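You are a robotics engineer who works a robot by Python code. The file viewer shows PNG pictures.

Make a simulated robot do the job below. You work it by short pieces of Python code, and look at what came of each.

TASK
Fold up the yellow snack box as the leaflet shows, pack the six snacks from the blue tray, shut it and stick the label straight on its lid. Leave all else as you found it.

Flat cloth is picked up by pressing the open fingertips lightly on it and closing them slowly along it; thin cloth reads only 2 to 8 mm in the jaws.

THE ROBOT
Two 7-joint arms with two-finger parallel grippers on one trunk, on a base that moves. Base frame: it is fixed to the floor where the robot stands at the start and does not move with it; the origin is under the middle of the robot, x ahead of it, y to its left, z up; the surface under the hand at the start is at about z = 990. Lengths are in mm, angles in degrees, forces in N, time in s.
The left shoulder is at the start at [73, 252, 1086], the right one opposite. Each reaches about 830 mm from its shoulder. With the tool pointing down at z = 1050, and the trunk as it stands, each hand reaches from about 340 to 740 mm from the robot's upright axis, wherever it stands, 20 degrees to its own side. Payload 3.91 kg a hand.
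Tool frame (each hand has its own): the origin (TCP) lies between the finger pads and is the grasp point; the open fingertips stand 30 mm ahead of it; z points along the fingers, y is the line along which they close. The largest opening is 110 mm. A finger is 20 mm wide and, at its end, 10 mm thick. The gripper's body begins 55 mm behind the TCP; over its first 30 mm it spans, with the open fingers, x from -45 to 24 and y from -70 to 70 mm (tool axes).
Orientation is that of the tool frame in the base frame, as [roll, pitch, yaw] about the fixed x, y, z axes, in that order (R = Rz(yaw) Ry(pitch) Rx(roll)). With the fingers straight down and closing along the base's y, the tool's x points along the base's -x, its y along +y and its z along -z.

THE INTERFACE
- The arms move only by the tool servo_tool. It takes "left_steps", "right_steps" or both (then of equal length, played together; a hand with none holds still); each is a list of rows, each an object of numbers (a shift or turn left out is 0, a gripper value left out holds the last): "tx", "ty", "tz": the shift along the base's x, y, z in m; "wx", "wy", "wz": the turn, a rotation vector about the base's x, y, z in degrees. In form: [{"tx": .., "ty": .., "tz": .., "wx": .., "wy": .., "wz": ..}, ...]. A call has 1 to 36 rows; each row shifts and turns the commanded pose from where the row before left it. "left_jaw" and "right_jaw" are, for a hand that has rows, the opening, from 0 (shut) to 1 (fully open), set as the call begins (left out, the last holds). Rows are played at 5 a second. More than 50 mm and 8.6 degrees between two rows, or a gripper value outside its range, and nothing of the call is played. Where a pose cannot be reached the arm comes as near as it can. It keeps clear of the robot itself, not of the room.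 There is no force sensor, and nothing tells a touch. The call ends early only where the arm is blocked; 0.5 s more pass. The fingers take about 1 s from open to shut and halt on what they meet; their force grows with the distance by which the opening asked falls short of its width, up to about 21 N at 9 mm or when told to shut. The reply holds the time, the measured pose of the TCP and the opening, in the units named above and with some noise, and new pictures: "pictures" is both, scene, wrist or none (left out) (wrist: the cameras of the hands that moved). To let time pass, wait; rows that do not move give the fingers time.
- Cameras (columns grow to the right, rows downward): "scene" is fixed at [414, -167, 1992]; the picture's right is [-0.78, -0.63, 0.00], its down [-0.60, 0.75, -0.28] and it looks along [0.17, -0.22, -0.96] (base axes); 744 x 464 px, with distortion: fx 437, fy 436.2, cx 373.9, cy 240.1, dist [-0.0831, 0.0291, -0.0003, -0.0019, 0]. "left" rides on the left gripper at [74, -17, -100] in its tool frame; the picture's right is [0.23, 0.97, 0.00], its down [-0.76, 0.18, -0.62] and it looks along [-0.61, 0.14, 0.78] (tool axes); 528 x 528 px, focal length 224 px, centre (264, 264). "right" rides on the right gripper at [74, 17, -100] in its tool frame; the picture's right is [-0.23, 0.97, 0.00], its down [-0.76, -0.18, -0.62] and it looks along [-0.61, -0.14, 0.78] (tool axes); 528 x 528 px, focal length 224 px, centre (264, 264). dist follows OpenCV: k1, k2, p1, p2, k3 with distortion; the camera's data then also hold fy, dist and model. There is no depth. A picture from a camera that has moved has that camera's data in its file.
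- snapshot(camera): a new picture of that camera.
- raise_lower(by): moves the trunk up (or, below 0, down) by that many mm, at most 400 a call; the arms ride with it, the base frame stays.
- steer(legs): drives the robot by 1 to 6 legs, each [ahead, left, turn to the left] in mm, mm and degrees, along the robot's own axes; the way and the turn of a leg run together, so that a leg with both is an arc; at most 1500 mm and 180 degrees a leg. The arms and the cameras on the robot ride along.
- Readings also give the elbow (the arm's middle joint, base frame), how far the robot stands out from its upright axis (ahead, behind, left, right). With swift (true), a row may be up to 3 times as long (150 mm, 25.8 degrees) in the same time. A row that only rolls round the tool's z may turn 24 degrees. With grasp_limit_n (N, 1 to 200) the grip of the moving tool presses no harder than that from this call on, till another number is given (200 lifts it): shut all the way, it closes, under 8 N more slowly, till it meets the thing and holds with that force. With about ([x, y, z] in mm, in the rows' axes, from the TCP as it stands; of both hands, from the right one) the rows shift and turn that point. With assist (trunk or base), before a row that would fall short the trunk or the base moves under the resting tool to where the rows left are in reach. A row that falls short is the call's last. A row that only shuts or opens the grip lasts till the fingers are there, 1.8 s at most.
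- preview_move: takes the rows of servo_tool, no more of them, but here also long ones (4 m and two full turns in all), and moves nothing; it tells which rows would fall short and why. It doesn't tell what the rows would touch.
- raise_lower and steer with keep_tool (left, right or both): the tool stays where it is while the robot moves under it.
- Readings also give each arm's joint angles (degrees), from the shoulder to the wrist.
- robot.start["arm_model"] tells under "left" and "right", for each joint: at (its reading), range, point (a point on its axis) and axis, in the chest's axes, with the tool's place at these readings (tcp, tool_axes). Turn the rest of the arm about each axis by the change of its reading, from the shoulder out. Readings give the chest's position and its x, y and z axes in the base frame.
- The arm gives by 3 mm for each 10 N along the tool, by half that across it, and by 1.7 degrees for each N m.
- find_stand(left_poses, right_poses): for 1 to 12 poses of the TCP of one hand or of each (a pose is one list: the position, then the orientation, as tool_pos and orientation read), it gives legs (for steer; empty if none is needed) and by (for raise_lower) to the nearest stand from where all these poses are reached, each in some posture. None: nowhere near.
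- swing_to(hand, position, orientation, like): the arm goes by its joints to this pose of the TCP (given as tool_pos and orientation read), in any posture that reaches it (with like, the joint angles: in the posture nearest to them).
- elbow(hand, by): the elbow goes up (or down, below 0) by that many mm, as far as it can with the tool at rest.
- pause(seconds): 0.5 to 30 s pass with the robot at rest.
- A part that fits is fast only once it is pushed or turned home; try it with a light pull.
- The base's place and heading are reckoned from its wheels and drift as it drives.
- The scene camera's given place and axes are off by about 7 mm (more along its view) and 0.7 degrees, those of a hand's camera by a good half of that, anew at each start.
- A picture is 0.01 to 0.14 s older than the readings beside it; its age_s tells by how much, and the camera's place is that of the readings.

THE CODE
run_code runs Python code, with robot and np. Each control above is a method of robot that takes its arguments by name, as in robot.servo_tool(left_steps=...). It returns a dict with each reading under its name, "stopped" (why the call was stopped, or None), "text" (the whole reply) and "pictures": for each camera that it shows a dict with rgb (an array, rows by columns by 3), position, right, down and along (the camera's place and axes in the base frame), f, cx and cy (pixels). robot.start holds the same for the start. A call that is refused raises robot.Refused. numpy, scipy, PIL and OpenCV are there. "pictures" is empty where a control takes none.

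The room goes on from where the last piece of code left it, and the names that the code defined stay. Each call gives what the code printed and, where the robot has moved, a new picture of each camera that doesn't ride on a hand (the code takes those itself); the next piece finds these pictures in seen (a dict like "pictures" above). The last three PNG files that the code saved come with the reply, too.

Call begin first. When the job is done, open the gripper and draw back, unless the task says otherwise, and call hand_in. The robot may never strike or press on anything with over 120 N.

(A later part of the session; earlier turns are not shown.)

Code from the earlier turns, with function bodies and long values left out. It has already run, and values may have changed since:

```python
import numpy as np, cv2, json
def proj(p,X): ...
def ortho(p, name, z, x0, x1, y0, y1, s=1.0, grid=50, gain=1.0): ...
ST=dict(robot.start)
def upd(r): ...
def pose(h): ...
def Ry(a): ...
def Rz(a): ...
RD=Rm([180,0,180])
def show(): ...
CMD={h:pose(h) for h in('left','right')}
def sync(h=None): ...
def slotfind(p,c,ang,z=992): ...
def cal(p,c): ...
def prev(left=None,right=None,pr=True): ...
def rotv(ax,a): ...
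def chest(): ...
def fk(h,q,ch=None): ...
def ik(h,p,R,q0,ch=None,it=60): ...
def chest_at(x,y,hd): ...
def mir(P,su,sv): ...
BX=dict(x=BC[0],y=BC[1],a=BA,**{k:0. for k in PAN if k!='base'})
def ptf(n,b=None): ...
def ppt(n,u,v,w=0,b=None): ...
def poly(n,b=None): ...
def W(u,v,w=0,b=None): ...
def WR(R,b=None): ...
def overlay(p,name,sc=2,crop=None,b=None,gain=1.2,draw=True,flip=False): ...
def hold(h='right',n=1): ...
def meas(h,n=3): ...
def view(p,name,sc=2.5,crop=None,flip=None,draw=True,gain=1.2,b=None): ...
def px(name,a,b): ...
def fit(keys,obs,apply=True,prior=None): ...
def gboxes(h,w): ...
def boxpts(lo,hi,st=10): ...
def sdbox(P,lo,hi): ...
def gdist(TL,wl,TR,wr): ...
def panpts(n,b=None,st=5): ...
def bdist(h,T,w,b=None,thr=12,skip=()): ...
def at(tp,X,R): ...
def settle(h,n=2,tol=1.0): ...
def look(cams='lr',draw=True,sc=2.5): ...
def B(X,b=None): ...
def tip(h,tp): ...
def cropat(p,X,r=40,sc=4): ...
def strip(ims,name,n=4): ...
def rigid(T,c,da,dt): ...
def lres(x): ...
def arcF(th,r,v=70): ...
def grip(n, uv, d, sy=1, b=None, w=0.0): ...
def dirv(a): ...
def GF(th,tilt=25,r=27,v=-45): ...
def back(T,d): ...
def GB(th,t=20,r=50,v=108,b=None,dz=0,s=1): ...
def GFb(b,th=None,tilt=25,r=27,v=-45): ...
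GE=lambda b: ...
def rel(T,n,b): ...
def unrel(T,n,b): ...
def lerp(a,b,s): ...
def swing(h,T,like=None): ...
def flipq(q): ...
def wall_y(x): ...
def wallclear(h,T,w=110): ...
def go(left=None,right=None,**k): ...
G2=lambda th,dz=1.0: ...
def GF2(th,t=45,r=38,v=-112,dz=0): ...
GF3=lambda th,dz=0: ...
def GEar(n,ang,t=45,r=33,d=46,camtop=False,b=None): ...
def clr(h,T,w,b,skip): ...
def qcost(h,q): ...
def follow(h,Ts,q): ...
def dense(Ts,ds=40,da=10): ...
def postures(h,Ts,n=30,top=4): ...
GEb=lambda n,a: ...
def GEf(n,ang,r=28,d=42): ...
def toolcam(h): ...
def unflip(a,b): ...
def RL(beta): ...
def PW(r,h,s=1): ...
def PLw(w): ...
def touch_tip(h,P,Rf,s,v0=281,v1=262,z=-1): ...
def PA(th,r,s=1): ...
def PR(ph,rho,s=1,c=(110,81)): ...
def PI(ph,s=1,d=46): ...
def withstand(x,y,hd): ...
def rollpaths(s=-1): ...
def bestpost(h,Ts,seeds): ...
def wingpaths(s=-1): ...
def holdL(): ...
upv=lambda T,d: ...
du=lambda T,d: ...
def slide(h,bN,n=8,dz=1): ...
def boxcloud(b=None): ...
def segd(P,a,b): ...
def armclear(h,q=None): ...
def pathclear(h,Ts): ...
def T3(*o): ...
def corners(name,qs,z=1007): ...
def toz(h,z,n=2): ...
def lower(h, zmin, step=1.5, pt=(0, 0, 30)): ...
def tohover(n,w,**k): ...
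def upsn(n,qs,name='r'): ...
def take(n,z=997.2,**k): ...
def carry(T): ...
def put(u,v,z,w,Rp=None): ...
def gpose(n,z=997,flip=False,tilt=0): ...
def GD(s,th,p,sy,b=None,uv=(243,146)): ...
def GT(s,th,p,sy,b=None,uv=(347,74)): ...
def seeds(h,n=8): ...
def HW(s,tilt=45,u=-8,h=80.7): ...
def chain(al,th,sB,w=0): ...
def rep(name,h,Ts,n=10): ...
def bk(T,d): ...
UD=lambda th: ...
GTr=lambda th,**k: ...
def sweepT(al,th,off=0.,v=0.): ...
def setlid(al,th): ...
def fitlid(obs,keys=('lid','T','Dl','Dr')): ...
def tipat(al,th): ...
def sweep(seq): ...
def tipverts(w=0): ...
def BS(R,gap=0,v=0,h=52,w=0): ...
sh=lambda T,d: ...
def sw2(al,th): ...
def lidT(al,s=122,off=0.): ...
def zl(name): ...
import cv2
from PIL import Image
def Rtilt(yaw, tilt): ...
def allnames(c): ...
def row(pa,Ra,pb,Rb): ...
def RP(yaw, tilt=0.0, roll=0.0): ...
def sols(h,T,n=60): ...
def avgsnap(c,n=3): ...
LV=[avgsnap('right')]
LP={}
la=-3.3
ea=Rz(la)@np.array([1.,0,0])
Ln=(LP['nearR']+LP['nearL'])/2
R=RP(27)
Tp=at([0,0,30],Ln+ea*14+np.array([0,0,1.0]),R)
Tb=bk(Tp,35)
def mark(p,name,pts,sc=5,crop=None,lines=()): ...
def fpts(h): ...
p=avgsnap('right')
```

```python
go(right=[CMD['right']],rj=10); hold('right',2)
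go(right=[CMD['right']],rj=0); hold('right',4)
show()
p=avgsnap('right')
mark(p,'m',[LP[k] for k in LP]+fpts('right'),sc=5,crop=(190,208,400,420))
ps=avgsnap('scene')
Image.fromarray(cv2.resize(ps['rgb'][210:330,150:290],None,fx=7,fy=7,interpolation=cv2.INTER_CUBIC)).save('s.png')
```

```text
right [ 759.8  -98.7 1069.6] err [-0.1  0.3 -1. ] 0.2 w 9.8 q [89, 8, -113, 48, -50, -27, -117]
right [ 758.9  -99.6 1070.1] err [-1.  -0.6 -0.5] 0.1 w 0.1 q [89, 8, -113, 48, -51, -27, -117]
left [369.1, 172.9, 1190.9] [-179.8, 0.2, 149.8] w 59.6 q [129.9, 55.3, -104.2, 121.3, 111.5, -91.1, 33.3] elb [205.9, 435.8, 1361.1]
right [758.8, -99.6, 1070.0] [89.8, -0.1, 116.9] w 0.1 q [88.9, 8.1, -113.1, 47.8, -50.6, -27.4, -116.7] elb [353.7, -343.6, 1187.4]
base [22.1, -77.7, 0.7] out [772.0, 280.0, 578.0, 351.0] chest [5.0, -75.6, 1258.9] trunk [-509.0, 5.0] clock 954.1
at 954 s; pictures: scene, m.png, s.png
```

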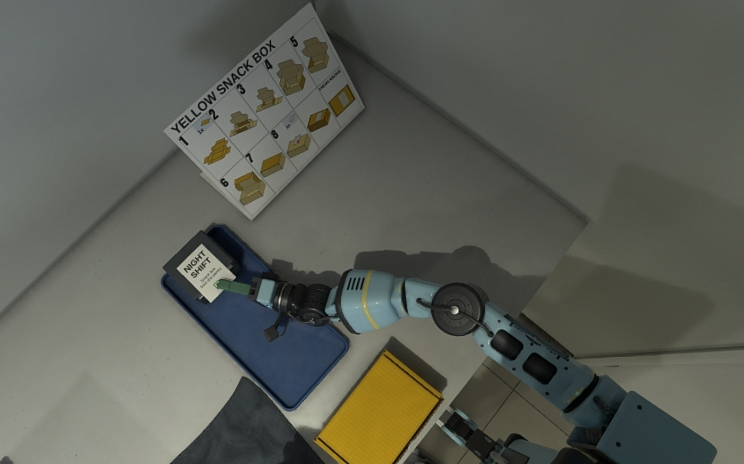

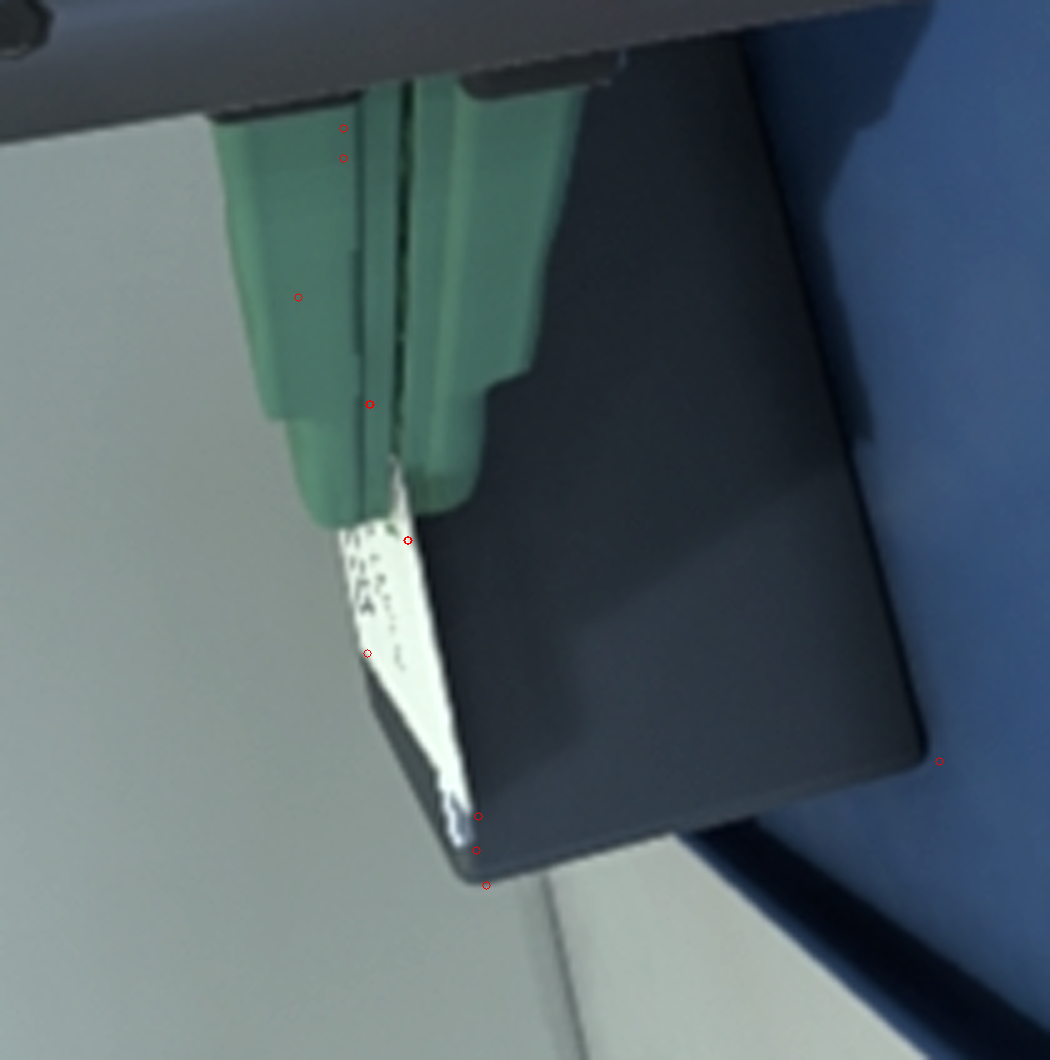

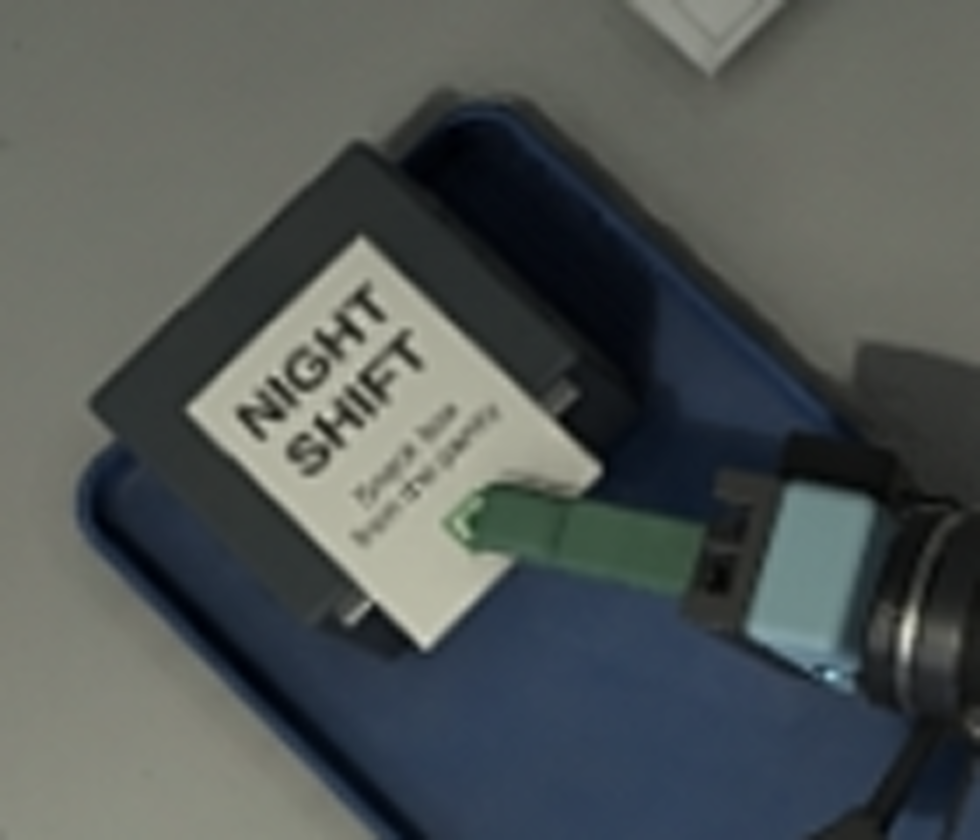

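```python
Tg=pose('right')
# label corners in the tool frame at the pinch
LT={k:Tg[1].T@(LP[k]-Tg[0]) for k in ('nearR','nearL','farL','farR')}
print({k:np.round(v,1) for k,v in LT.items()})
def scn(x0=150,y0=210,x1=290,y1=330,sc=7,name='s'):
    ps=avgsnap('scene'); Image.fromarray(cv2.resize(np.clip(ps['rgb'][y0:y1,x0:x1]*1.15,0,255).astype(np.uint8),None,fx=sc,fy=sc,interpolation=cv2.INTER_CUBIC)).save(name+'.png'); return ps
go(right=[upv(CMD['right'],8)],ds=2); hold('right',2)
p=avgsnap('right')
mark(p,'m',[tip('right',LT[k]) for k in LT],sc=5,crop=(190,208,400,420))
ps=scn()
```

```text
{'nearR': array([-25.8,  -0.4,  -0.4]), 'nearL': array([40. , -0.7, 38.6]), 'farL': array([-17.1,  -1.5, 139. ]), 'farR': array([-84.1,  -1.5, 100.2])}
right [ 759.2  -99.5 1077.1] err [-0.7 -0.5 -1.5] 0.1 w 0.1 q [90, 9, -113, 49, -49, -27, -118]
at 956 s; pictures: scene, m.png, s.png
```

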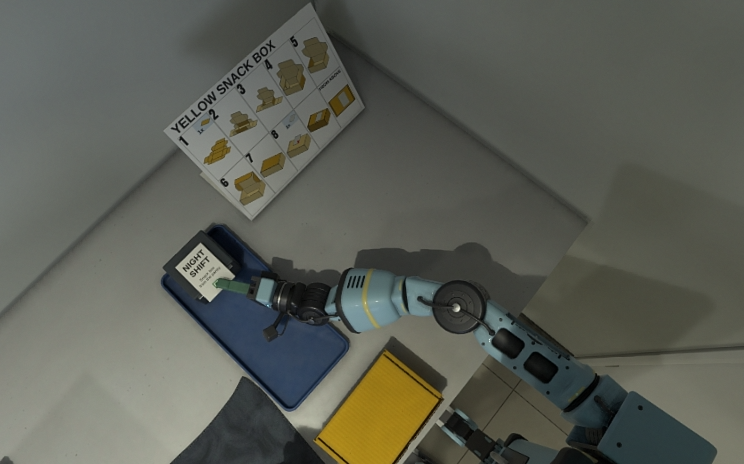

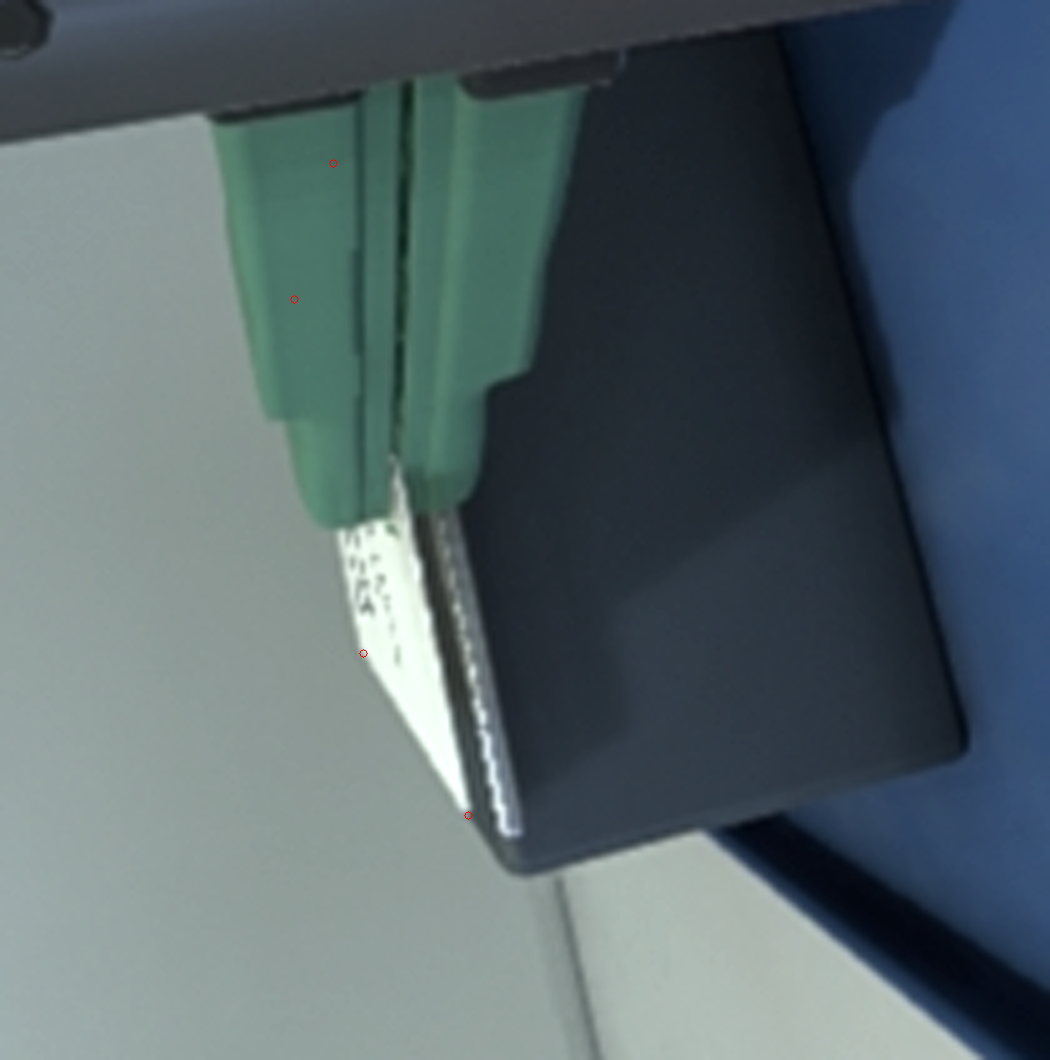

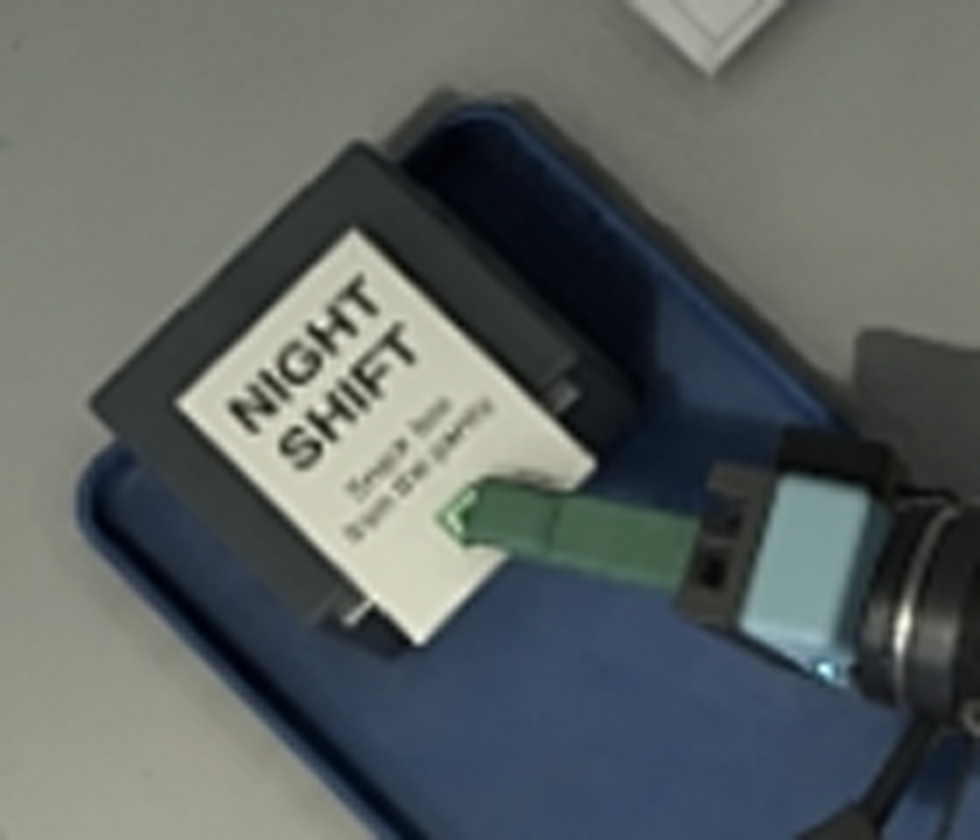

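```python
T_=upv(CMD['right'],40)
go(right=[T_,(T_[0]+np.array([-110,-50,50.]),T_[1])],ds=15); hold('right',1)
show()
p=avgsnap('right')
mark(p,'m',[tip('right',LT[k]) for k in LT],sc=5,crop=(190,208,400,420))
# label frame in tool coordinates
def labframe(P):
    c=np.mean([P[k] for k in ('nearR','nearL','farL','farR')],0)
    a=(P['farL']+P['farR']-P['nearL']-P['nearR']); a/=np.linalg.norm(a)
    b=(P['farL']+P['nearL']-P['farR']-P['nearR']); b-=a*(a@b); b/=np.linalg.norm(b)
    return c,np.stack([a,b,np.cross(a,b)],1)
Lc,LR=labframe(LT); print(np.round(Lc,1),np.round(LR,3))
LID=1071.5
def place(tilt,gap,du_=0,dv=0,da=0):
    # tool pose with the label's far edge 'gap' above the lid at u=58, v=-20
    Rl=Rz(BX['a']+da)@Ry(tilt)
    F=np.array([BX['x'],BX['y'],0])+Rz(BX['a'])@np.array([58+du_,-20+dv,0]); F[2]=LID+gap
    R=Rl@LR.T
    return (F-R@(Lc+LR[:,0]*58),R)
Tpl=place(9,0); print(np.round(Tpl[0],1),np.round(Tpl[1],2))
ch0=[list(x) if isinstance(x,list) else x for x in (ST['chest'],)] if 'chest' in ST else None
print([k for k in ST.keys()])
```

```text
right [ 649.  -150.4 1166.1] err [-0.9 -1.4 -2.5] 0.1 w 0.1 q [108, 31, -120, 97, -24, -43, -142]
left [369.2, 172.9, 1191.4] [-179.8, 0.2, 149.8] w 59.6 q [130.0, 55.3, -104.2, 121.3, 111.5, -91.2, 33.3] elb [205.9, 435.8, 1361.1]
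right [648.7, -150.3, 1166.0] [90.0, -0.1, 116.9] w 0.1 q [108.3, 30.8, -119.5, 97.0, -23.7, -43.0, -141.6] elb [324.8, -473.4, 1294.1]
base [22.1, -77.7, 0.7] out [661.0, 280.0, 578.0, 477.0] chest [5.2, -75.7, 1258.8] trunk [-509.0, 5.0] clock 959.0
[-21.7  -1.   69.3] [[-0.5   0.87 -0.  ]
 [-0.01 -0.    1.  ]
 [ 0.87  0.5   0.01]]
[ 282.2 -127.1 1092.1] [[-0.5   0.15  0.86]
 [ 0.87 -0.    0.5 ]
 [ 0.08  0.99 -0.13]]
['stopped', 'text', 'clock', 'left_tool_pos', 'left_orientation', 'left_width', 'left_joint angles', 'left_elbow', 'right_tool_pos', 'right_orientation', 'right_width', 'right_joint angles', 'right_elbow', 'trunk travel left (down, up)', 'robot x, y, heading', 'stands out', 'chest position', 'chest axes', 'pictures', 'arm_model', "right joints allow a turn about the tool's z of", 'right hand out of reach, approached as far as the arm can', "left joints allow a turn about the tool's z of", 'left hand out of reach, approached as far as the arm can', 'stopped in row 9 (right hand)']
at 959 s; pictures: scene, m.png
```

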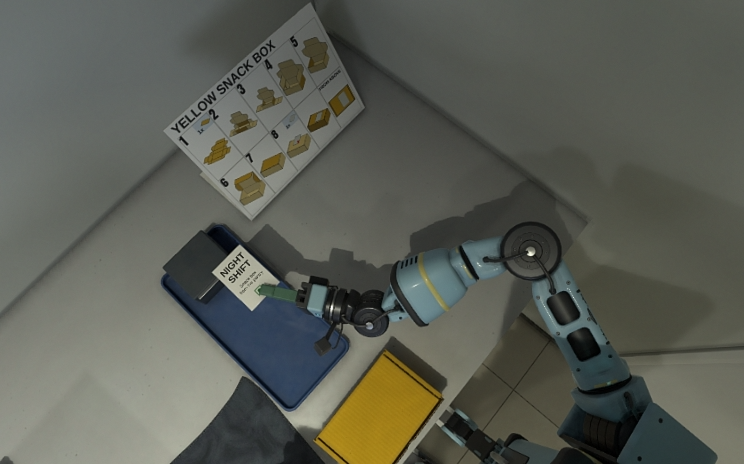

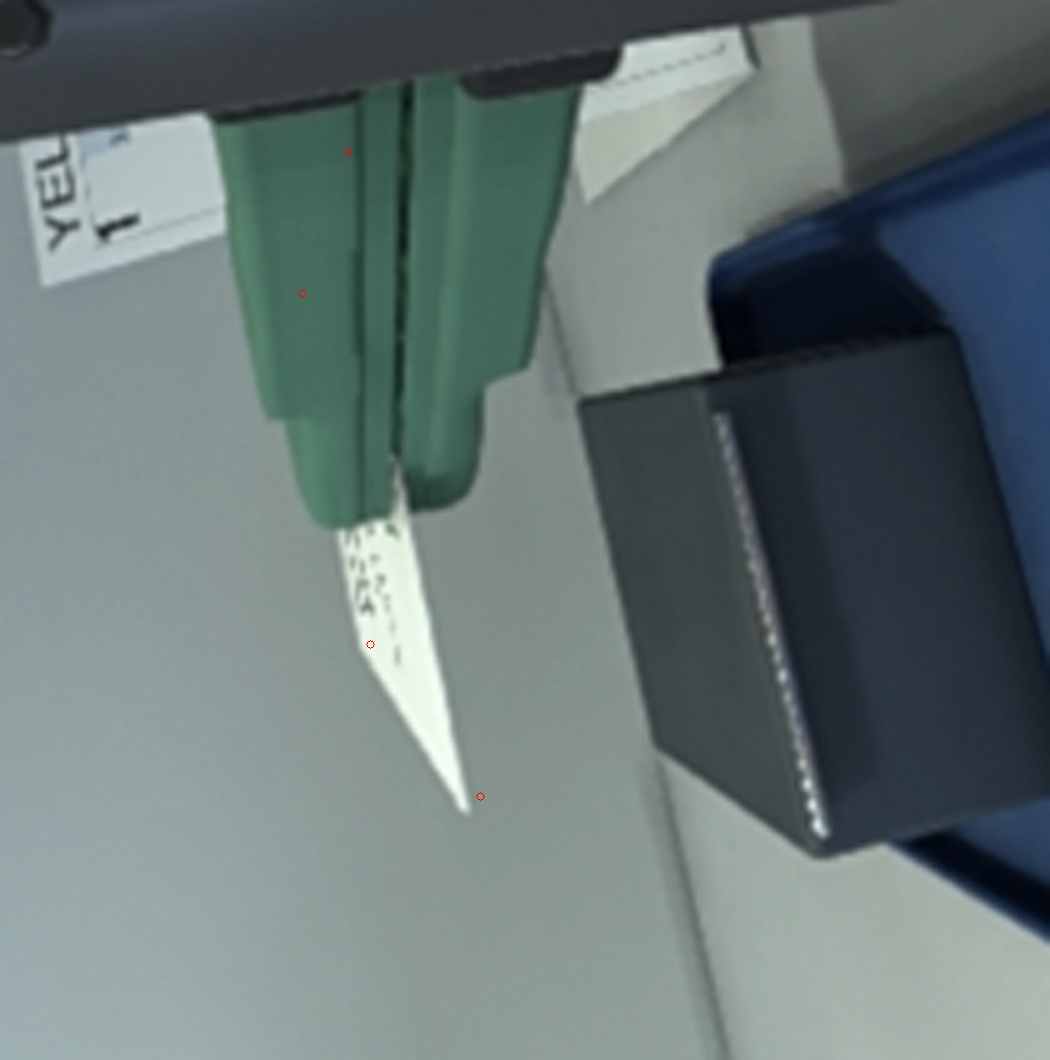

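```python
for k in LT: LT[k][1]=0
Lc,LR=labframe(LT)
Tpl=place(9,0)
Tlf=at([0,0,30],[BX['x']+58,BX['y']-20,LID+2],RD)
sv={k:ST[k] for k in ('chest position','chest axes')}
qr=np.array(ST['right_joint angles']); ql=np.array(ST['left_joint angles'])
for bx in (-100,-150,-200):
    withstand(bx,-78,0.7)
    print('base',bx)
    L=sols('right',Tpl,50); L=[(fk('right',q)[2][3],q) for q in L]; L.sort(key=lambda t:-t[0][2])
    for e,q in L[::max(1,len(L)//8)]: print('  R',np.round(e),np.round(q).astype(int).tolist())
    q,e=ik('left',Tlf[0],Tlf[1],ql); print('  L',np.round(q),round(e,2),np.round(fk('left',q)[2][3]))
    ST.update(sv)
```

```text
base -100
  R [ 222. -387. 1358.] [120, 13, -147, 140, -17, -90, -126]
  R [ 165. -524. 1165.] [80, 41, -105, 140, -24, -73, -171]
  R [ 108. -528. 1075.] [54, 42, -79, 140, -22, -65, 168]
  R [  36. -493.  995.] [30, 33, -55, 140, 164, 57, -36]
  R [-143. -195.  957.] [-7, -23, -15, 140, 16, -58, 57]
  R [-142. -195.  957.] [-7, -23, -15, 140, -164, 58, -123]
  R [ -13. -448.  954.] [18, 24, -42, 140, -10, -54, 127]
  R [ -37. -420.  940.] [13, 19, -37, 140, -6, -53, 117]
  L [ 111.   -2. -107.   61.  110.  -82.   59.] 0.07 [ 227.  136. 1326.]
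base -150
  R [ 167. -401. 1365.] [122, 16, -147, 132, 162, 80, 56]
  R [ 119. -525. 1179.] [83, 41, -103, 132, -21, -64, -169]
  R [  68. -525. 1084.] [57, 41, -76, 132, -17, -57, 168]
  R [  32. -506. 1032.] [42, 36, -60, 132, -13, -54, 153]
  R [-139. -196.  952.] [3, -23, -11, 132, -162, 58, -122]
  R [-139. -201.  950.] [3, -22, -11, 132, 18, -58, 59]
  R [-133. -225.  941.] [4, -17, -13, 132, 16, -56, 65]
  R [-132. -229.  940.] [5, -17, -14, 132, -164, 56, -114]
  L [ 107.  -11. -107.   37.  110.  -87.   45.] 0.09 [ 172.   86. 1301.]
base -200
  R [ 116. -406. 1366.] [122, 16, -147, 123, -19, -71, -121]
  R [  71. -521. 1176.] [82, 40, -99, 123, -18, -55, -170]
  R [  65. -523. 1162.] [78, 41, -95, 123, 162, 54, 7]
  R [  53. -523. 1134.] [71, 41, -86, 123, 164, 52, 0]
  R [  39. -520. 1106.] [63, 40, -78, 123, -14, -51, 172]
  R [ -34. -458.  992.] [34, 26, -44, 123, -2, -47, 133]
  R [-142. -198.  955.] [12, -23, -6, 123, 19, -57, 58]
  R [-142. -198.  955.] [12, -23, -6, 123, -161, 57, -122]
  R [-140. -211.  950.] [12, -20, -8, 123, 19, -57, 61]
  R [-124. -275.  935.] [15, -8, -15, 123, -164, 53, -103]
  R [-114. -304.  934.] [17, -3, -18, 123, 14, -51, 84]
  L [ 103.  -21. -109.   11.  111.  -87.   31.] 20.57 [ 105.   33. 1276.]
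at 959 s; pictures: none, as the robot has not moved
```

```python
r=upd(robot.steer(legs=[[-150,0,0]])); print(r['stopped']); sync(); show()
Tlv=(np.array([380,-100,1230.]),RD)
print(prev(left=[Tlv]))
```

```text
None
left [218.8, 171.0, 1190.5] [-179.8, 0.1, 149.7] w 59.6 q [130.0, 55.3, -104.2, 121.3, 111.5, -91.2, 33.3] elb [57.2, 432.9, 1357.6]
right [500.1, -151.9, 1166.8] [90.1, -0.2, 116.8] w 0.1 q [108.3, 30.7, -119.5, 97.0, -23.7, -43.0, -141.6] elb [177.4, -474.1, 1294.0]
base [-135.7, -74.9, 0.7] out [662.0, 280.0, 579.0, 477.0] chest [-143.4, -76.5, 1258.6] trunk [-509.0, 5.0] clock 961.0
every row is in reach
True
at 961 s; pictures: scene
```

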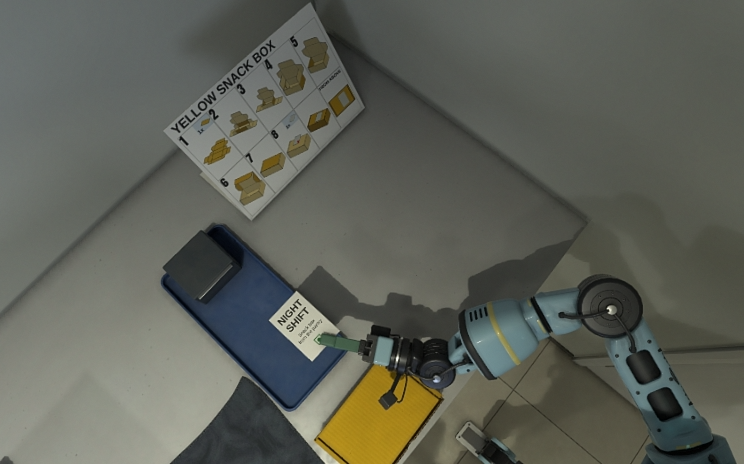

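```python
Ta=place(5,90); Tb=place(9,45)
print(np.round(Ta[0]),np.round(Tb[0]))
q=follow('right',dense([CMD['right'],Ta,Tb,Tpl]),np.array(ST['right_joint angles']))
print(None if q is None else np.round(q[[0,len(q)//2,-1]]))
if prev(right=[Ta,Tb]):
    go(right=[Ta],ds=25); show()
```

```text
[ 281. -127. 1173.] [ 282. -127. 1137.]
[[ 108.   31. -120.   97.  -23.  -43. -142.]
 [ 116.   35. -124.  135.  -14.  -68. -150.]
 [ 104.   33. -127.  136.  -22.  -75. -150.]]
every row is in reach
right [ 279.8 -129.2 1172.7] err [-1.2 -2.1 -0. ] 0.4 w 0.1 q [113, 36, -122, 141, -13, -74, -154]
left [218.5, 171.5, 1191.7] [-179.8, 0.2, 149.7] w 59.6 q [129.6, 55.2, -104.4, 121.1, 111.4, -91.0, 33.2] elb [56.4, 436.9, 1363.5]
right [279.8, -129.2, 1172.7] [94.0, -2.4, 119.9] w 0.1 q [112.9, 35.8, -122.3, 140.9, -13.3, -74.0, -153.7] elb [154.7, -498.3, 1314.3]
base [-135.9, -74.9, 0.7] out [443.0, 280.0, 578.0, 502.0] chest [-145.4, -76.2, 1260.1] trunk [-509.0, 5.0] clock 963.3
at 963 s; pictures: scene
```

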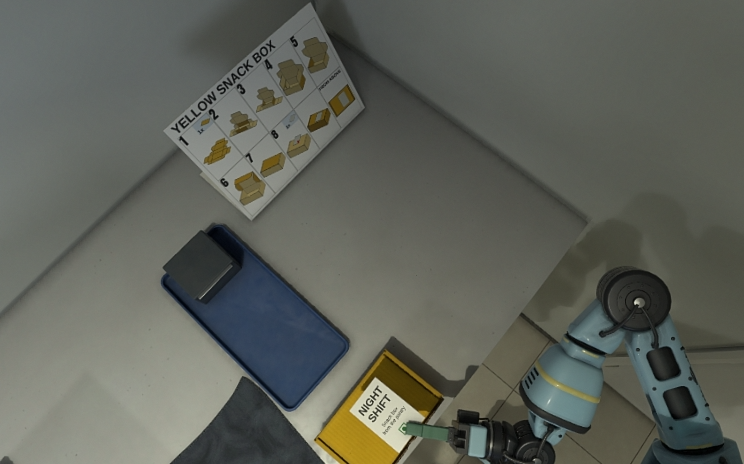

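```python
go(right=[Tb],ds=15); hold('right',2); show()
setlid(0,90)
pR=avgsnap('right'); view(pR,'r',draw=True); view(pR,'r0',draw=False)
```

```text
right [ 281.6 -127.9 1138.1] err [-0.5 -0.8  1.4] 0.1 w 0.1 q [109, 35, -124, 139, -14, -73, -152]
left [218.4, 171.6, 1191.8] [-179.8, 0.2, 149.7] w 59.6 q [129.6, 55.2, -104.4, 121.1, 111.4, -91.0, 33.2] elb [56.4, 436.9, 1363.5]
right [281.6, -128.1, 1137.6] [97.9, -4.5, 119.8] w 0.1 q [109.3, 35.1, -123.6, 138.9, -13.9, -72.6, -152.1] elb [163.7, -496.8, 1297.7]
base [-135.9, -74.9, 0.7] out [445.0, 280.0, 578.0, 499.0] chest [-145.6, -76.2, 1260.1] trunk [-509.0, 5.0] clock 964.8
at 965 s; pictures: scene, r.png, r0.png
```

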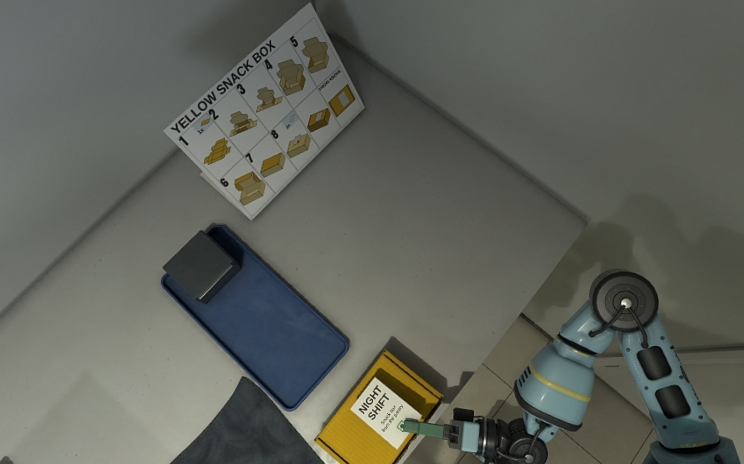

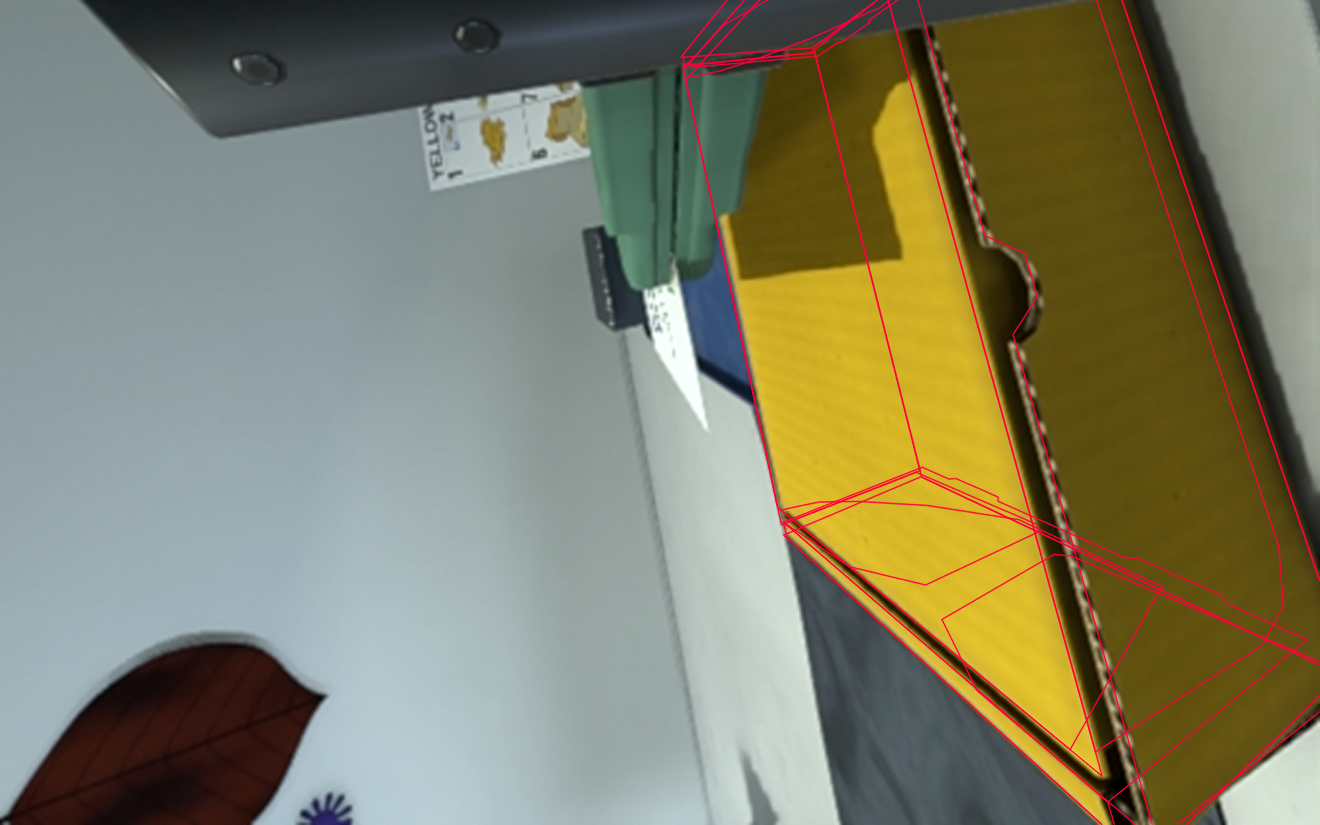

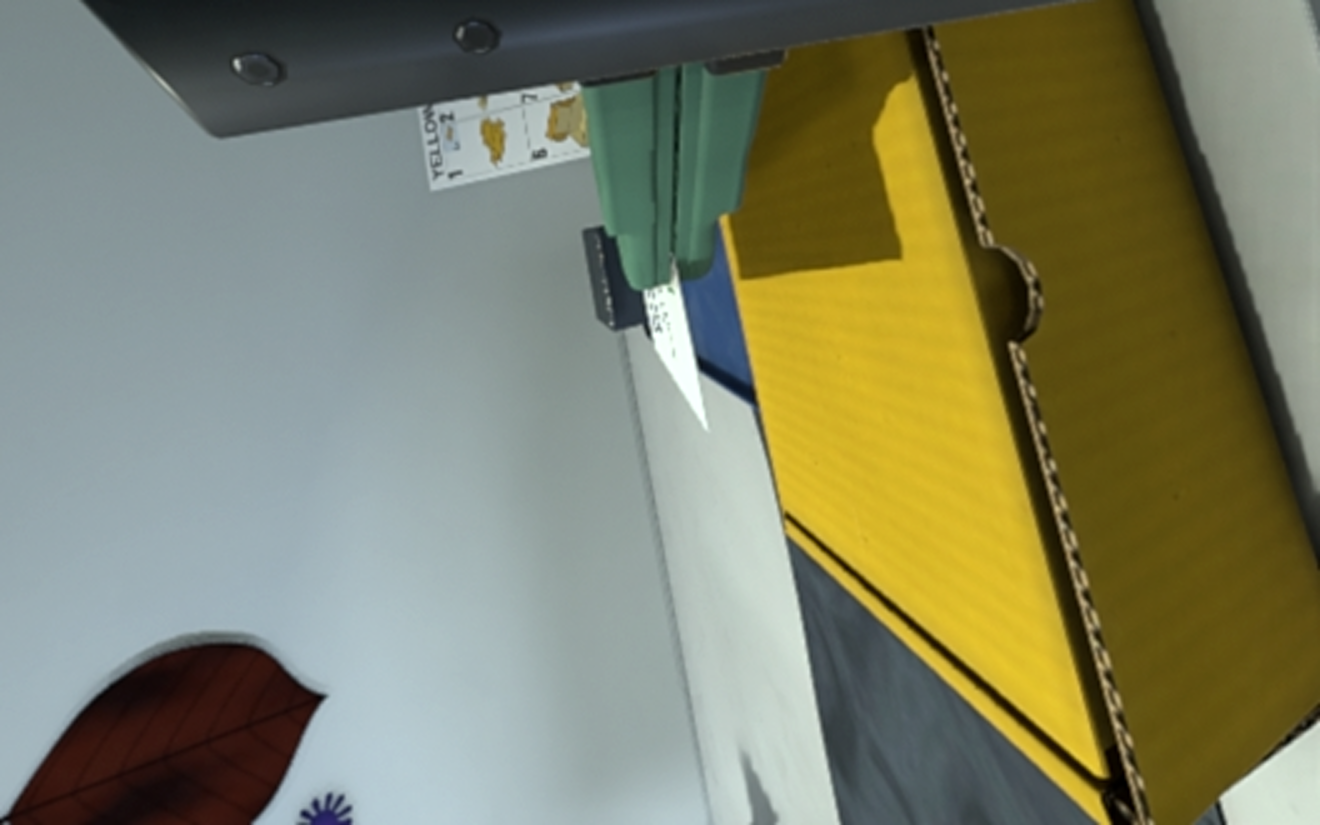

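```python
Tlv=(np.array([372,-95,1215.]),RD)
W1=(np.array([330,80,1230.]),Rz(-15)@RD)
if prev(left=[W1,Tlv]):
    go(left=[W1,Tlv],lj=100,ds=30); hold('left',2); show()
pL=avgsnap('left'); view(pL,'l',draw=True); view(pL,'l0',draw=False)
```

```text
every row is in reach
left [ 370.3  -93.8 1213.8] err [-1.7  1.2 -1.2] 0.3 w 99.7 q [122, 0, -103, 60, 117, -92, 57]
left [370.4, -94.1, 1213.9] [179.7, 0.2, -180.0] w 99.7 q [121.9, -0.1, -103.1, 59.7, 116.6, -91.4, 57.0] elb [181.6, 147.0, 1383.9]
right [281.6, -128.1, 1137.8] [97.9, -4.4, 119.8] w 0.1 q [109.6, 35.1, -123.4, 139.2, -13.7, -72.8, -152.3] elb [163.3, -497.0, 1296.9]
base [-135.9, -74.9, 0.7] out [553.0, 280.0, 311.0, 499.0] chest [-145.2, -76.6, 1258.5] trunk [-509.0, 5.0] clock 968.3
at 968 s; pictures: scene, l.png, l0.png
```

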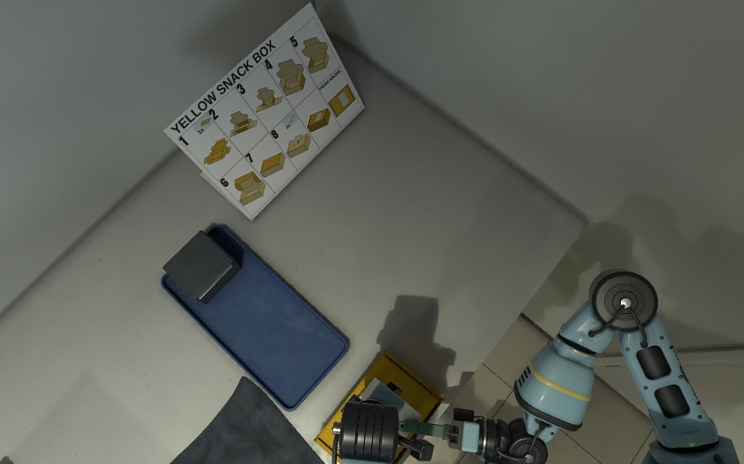

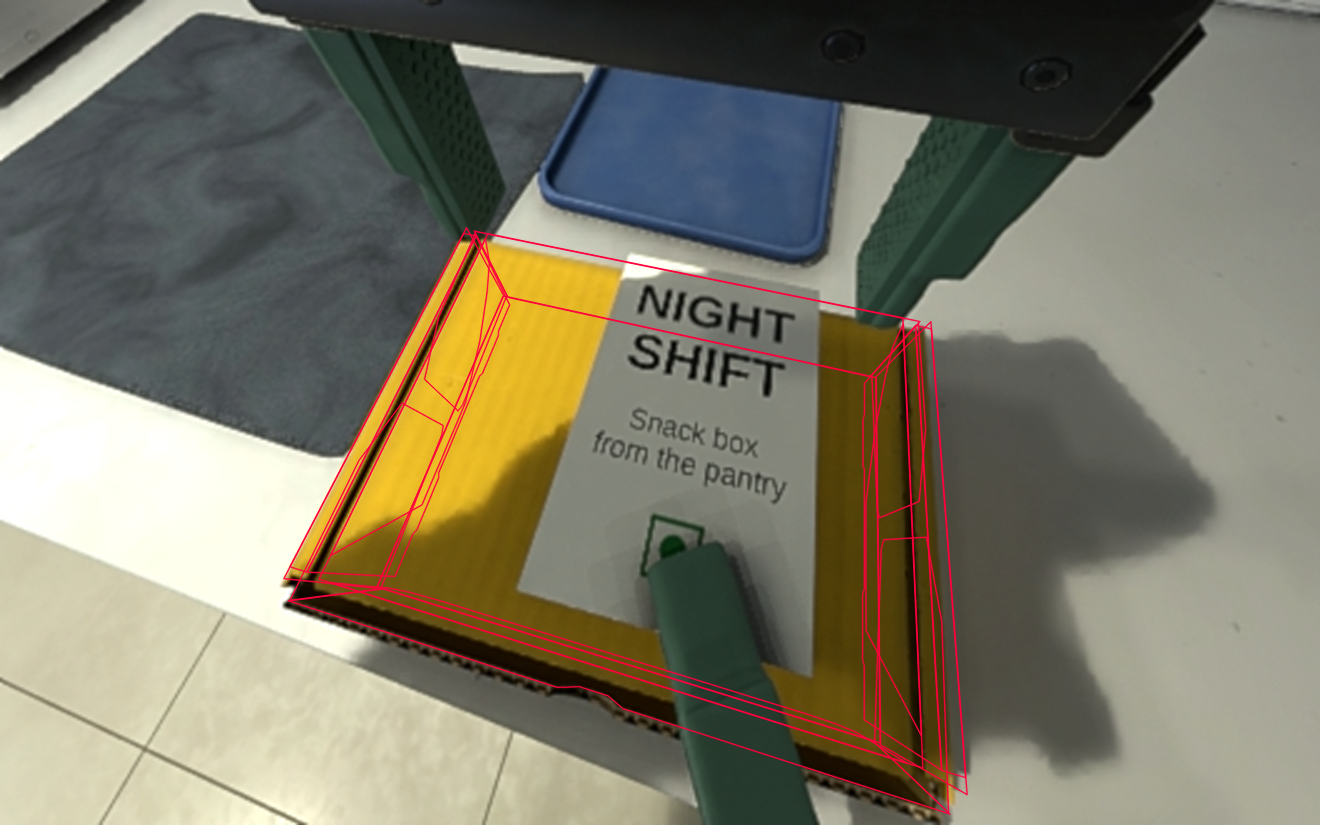

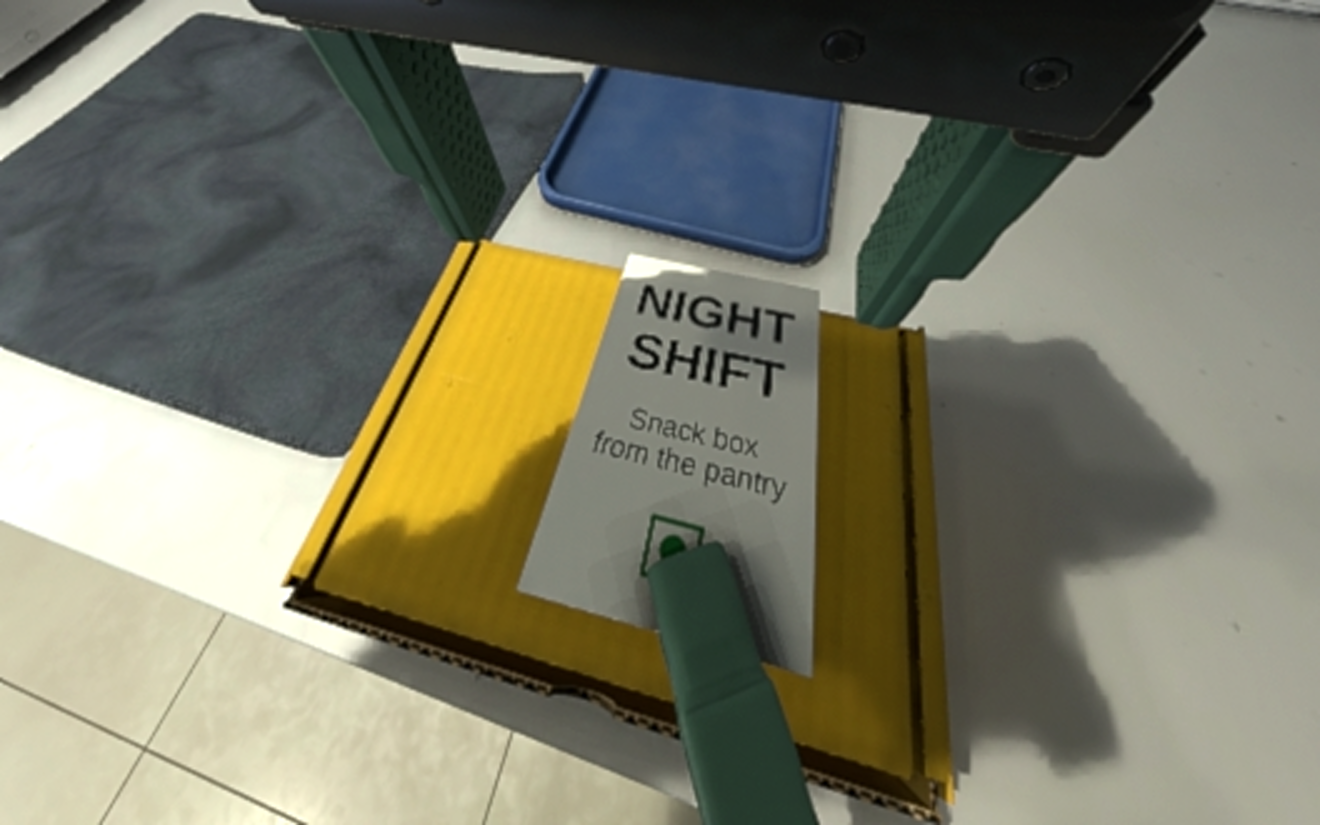

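```python
go(right=[place(9,12)],ds=8); hold('right',2)
pL=avgsnap('left',4); view(pL,'l0',sc=4,crop=None,draw=False) if False else None
o=ortho(pL,'o.png',1071.5,255,440,-215,35,s=5.0,grid=50,gain=1.5)
view(pL,'l0',draw=False)
pR=avgsnap('right'); view(pR,'r0',draw=False)
```

```text
right [ 280.  -126.2 1105.1] err [-2.1  0.9  1.4] 0.2 w 0.1 q [105, 34, -126, 137, -20, -74, -151]
at 970 s; pictures: scene, o.png, l0.png, r0.png
```

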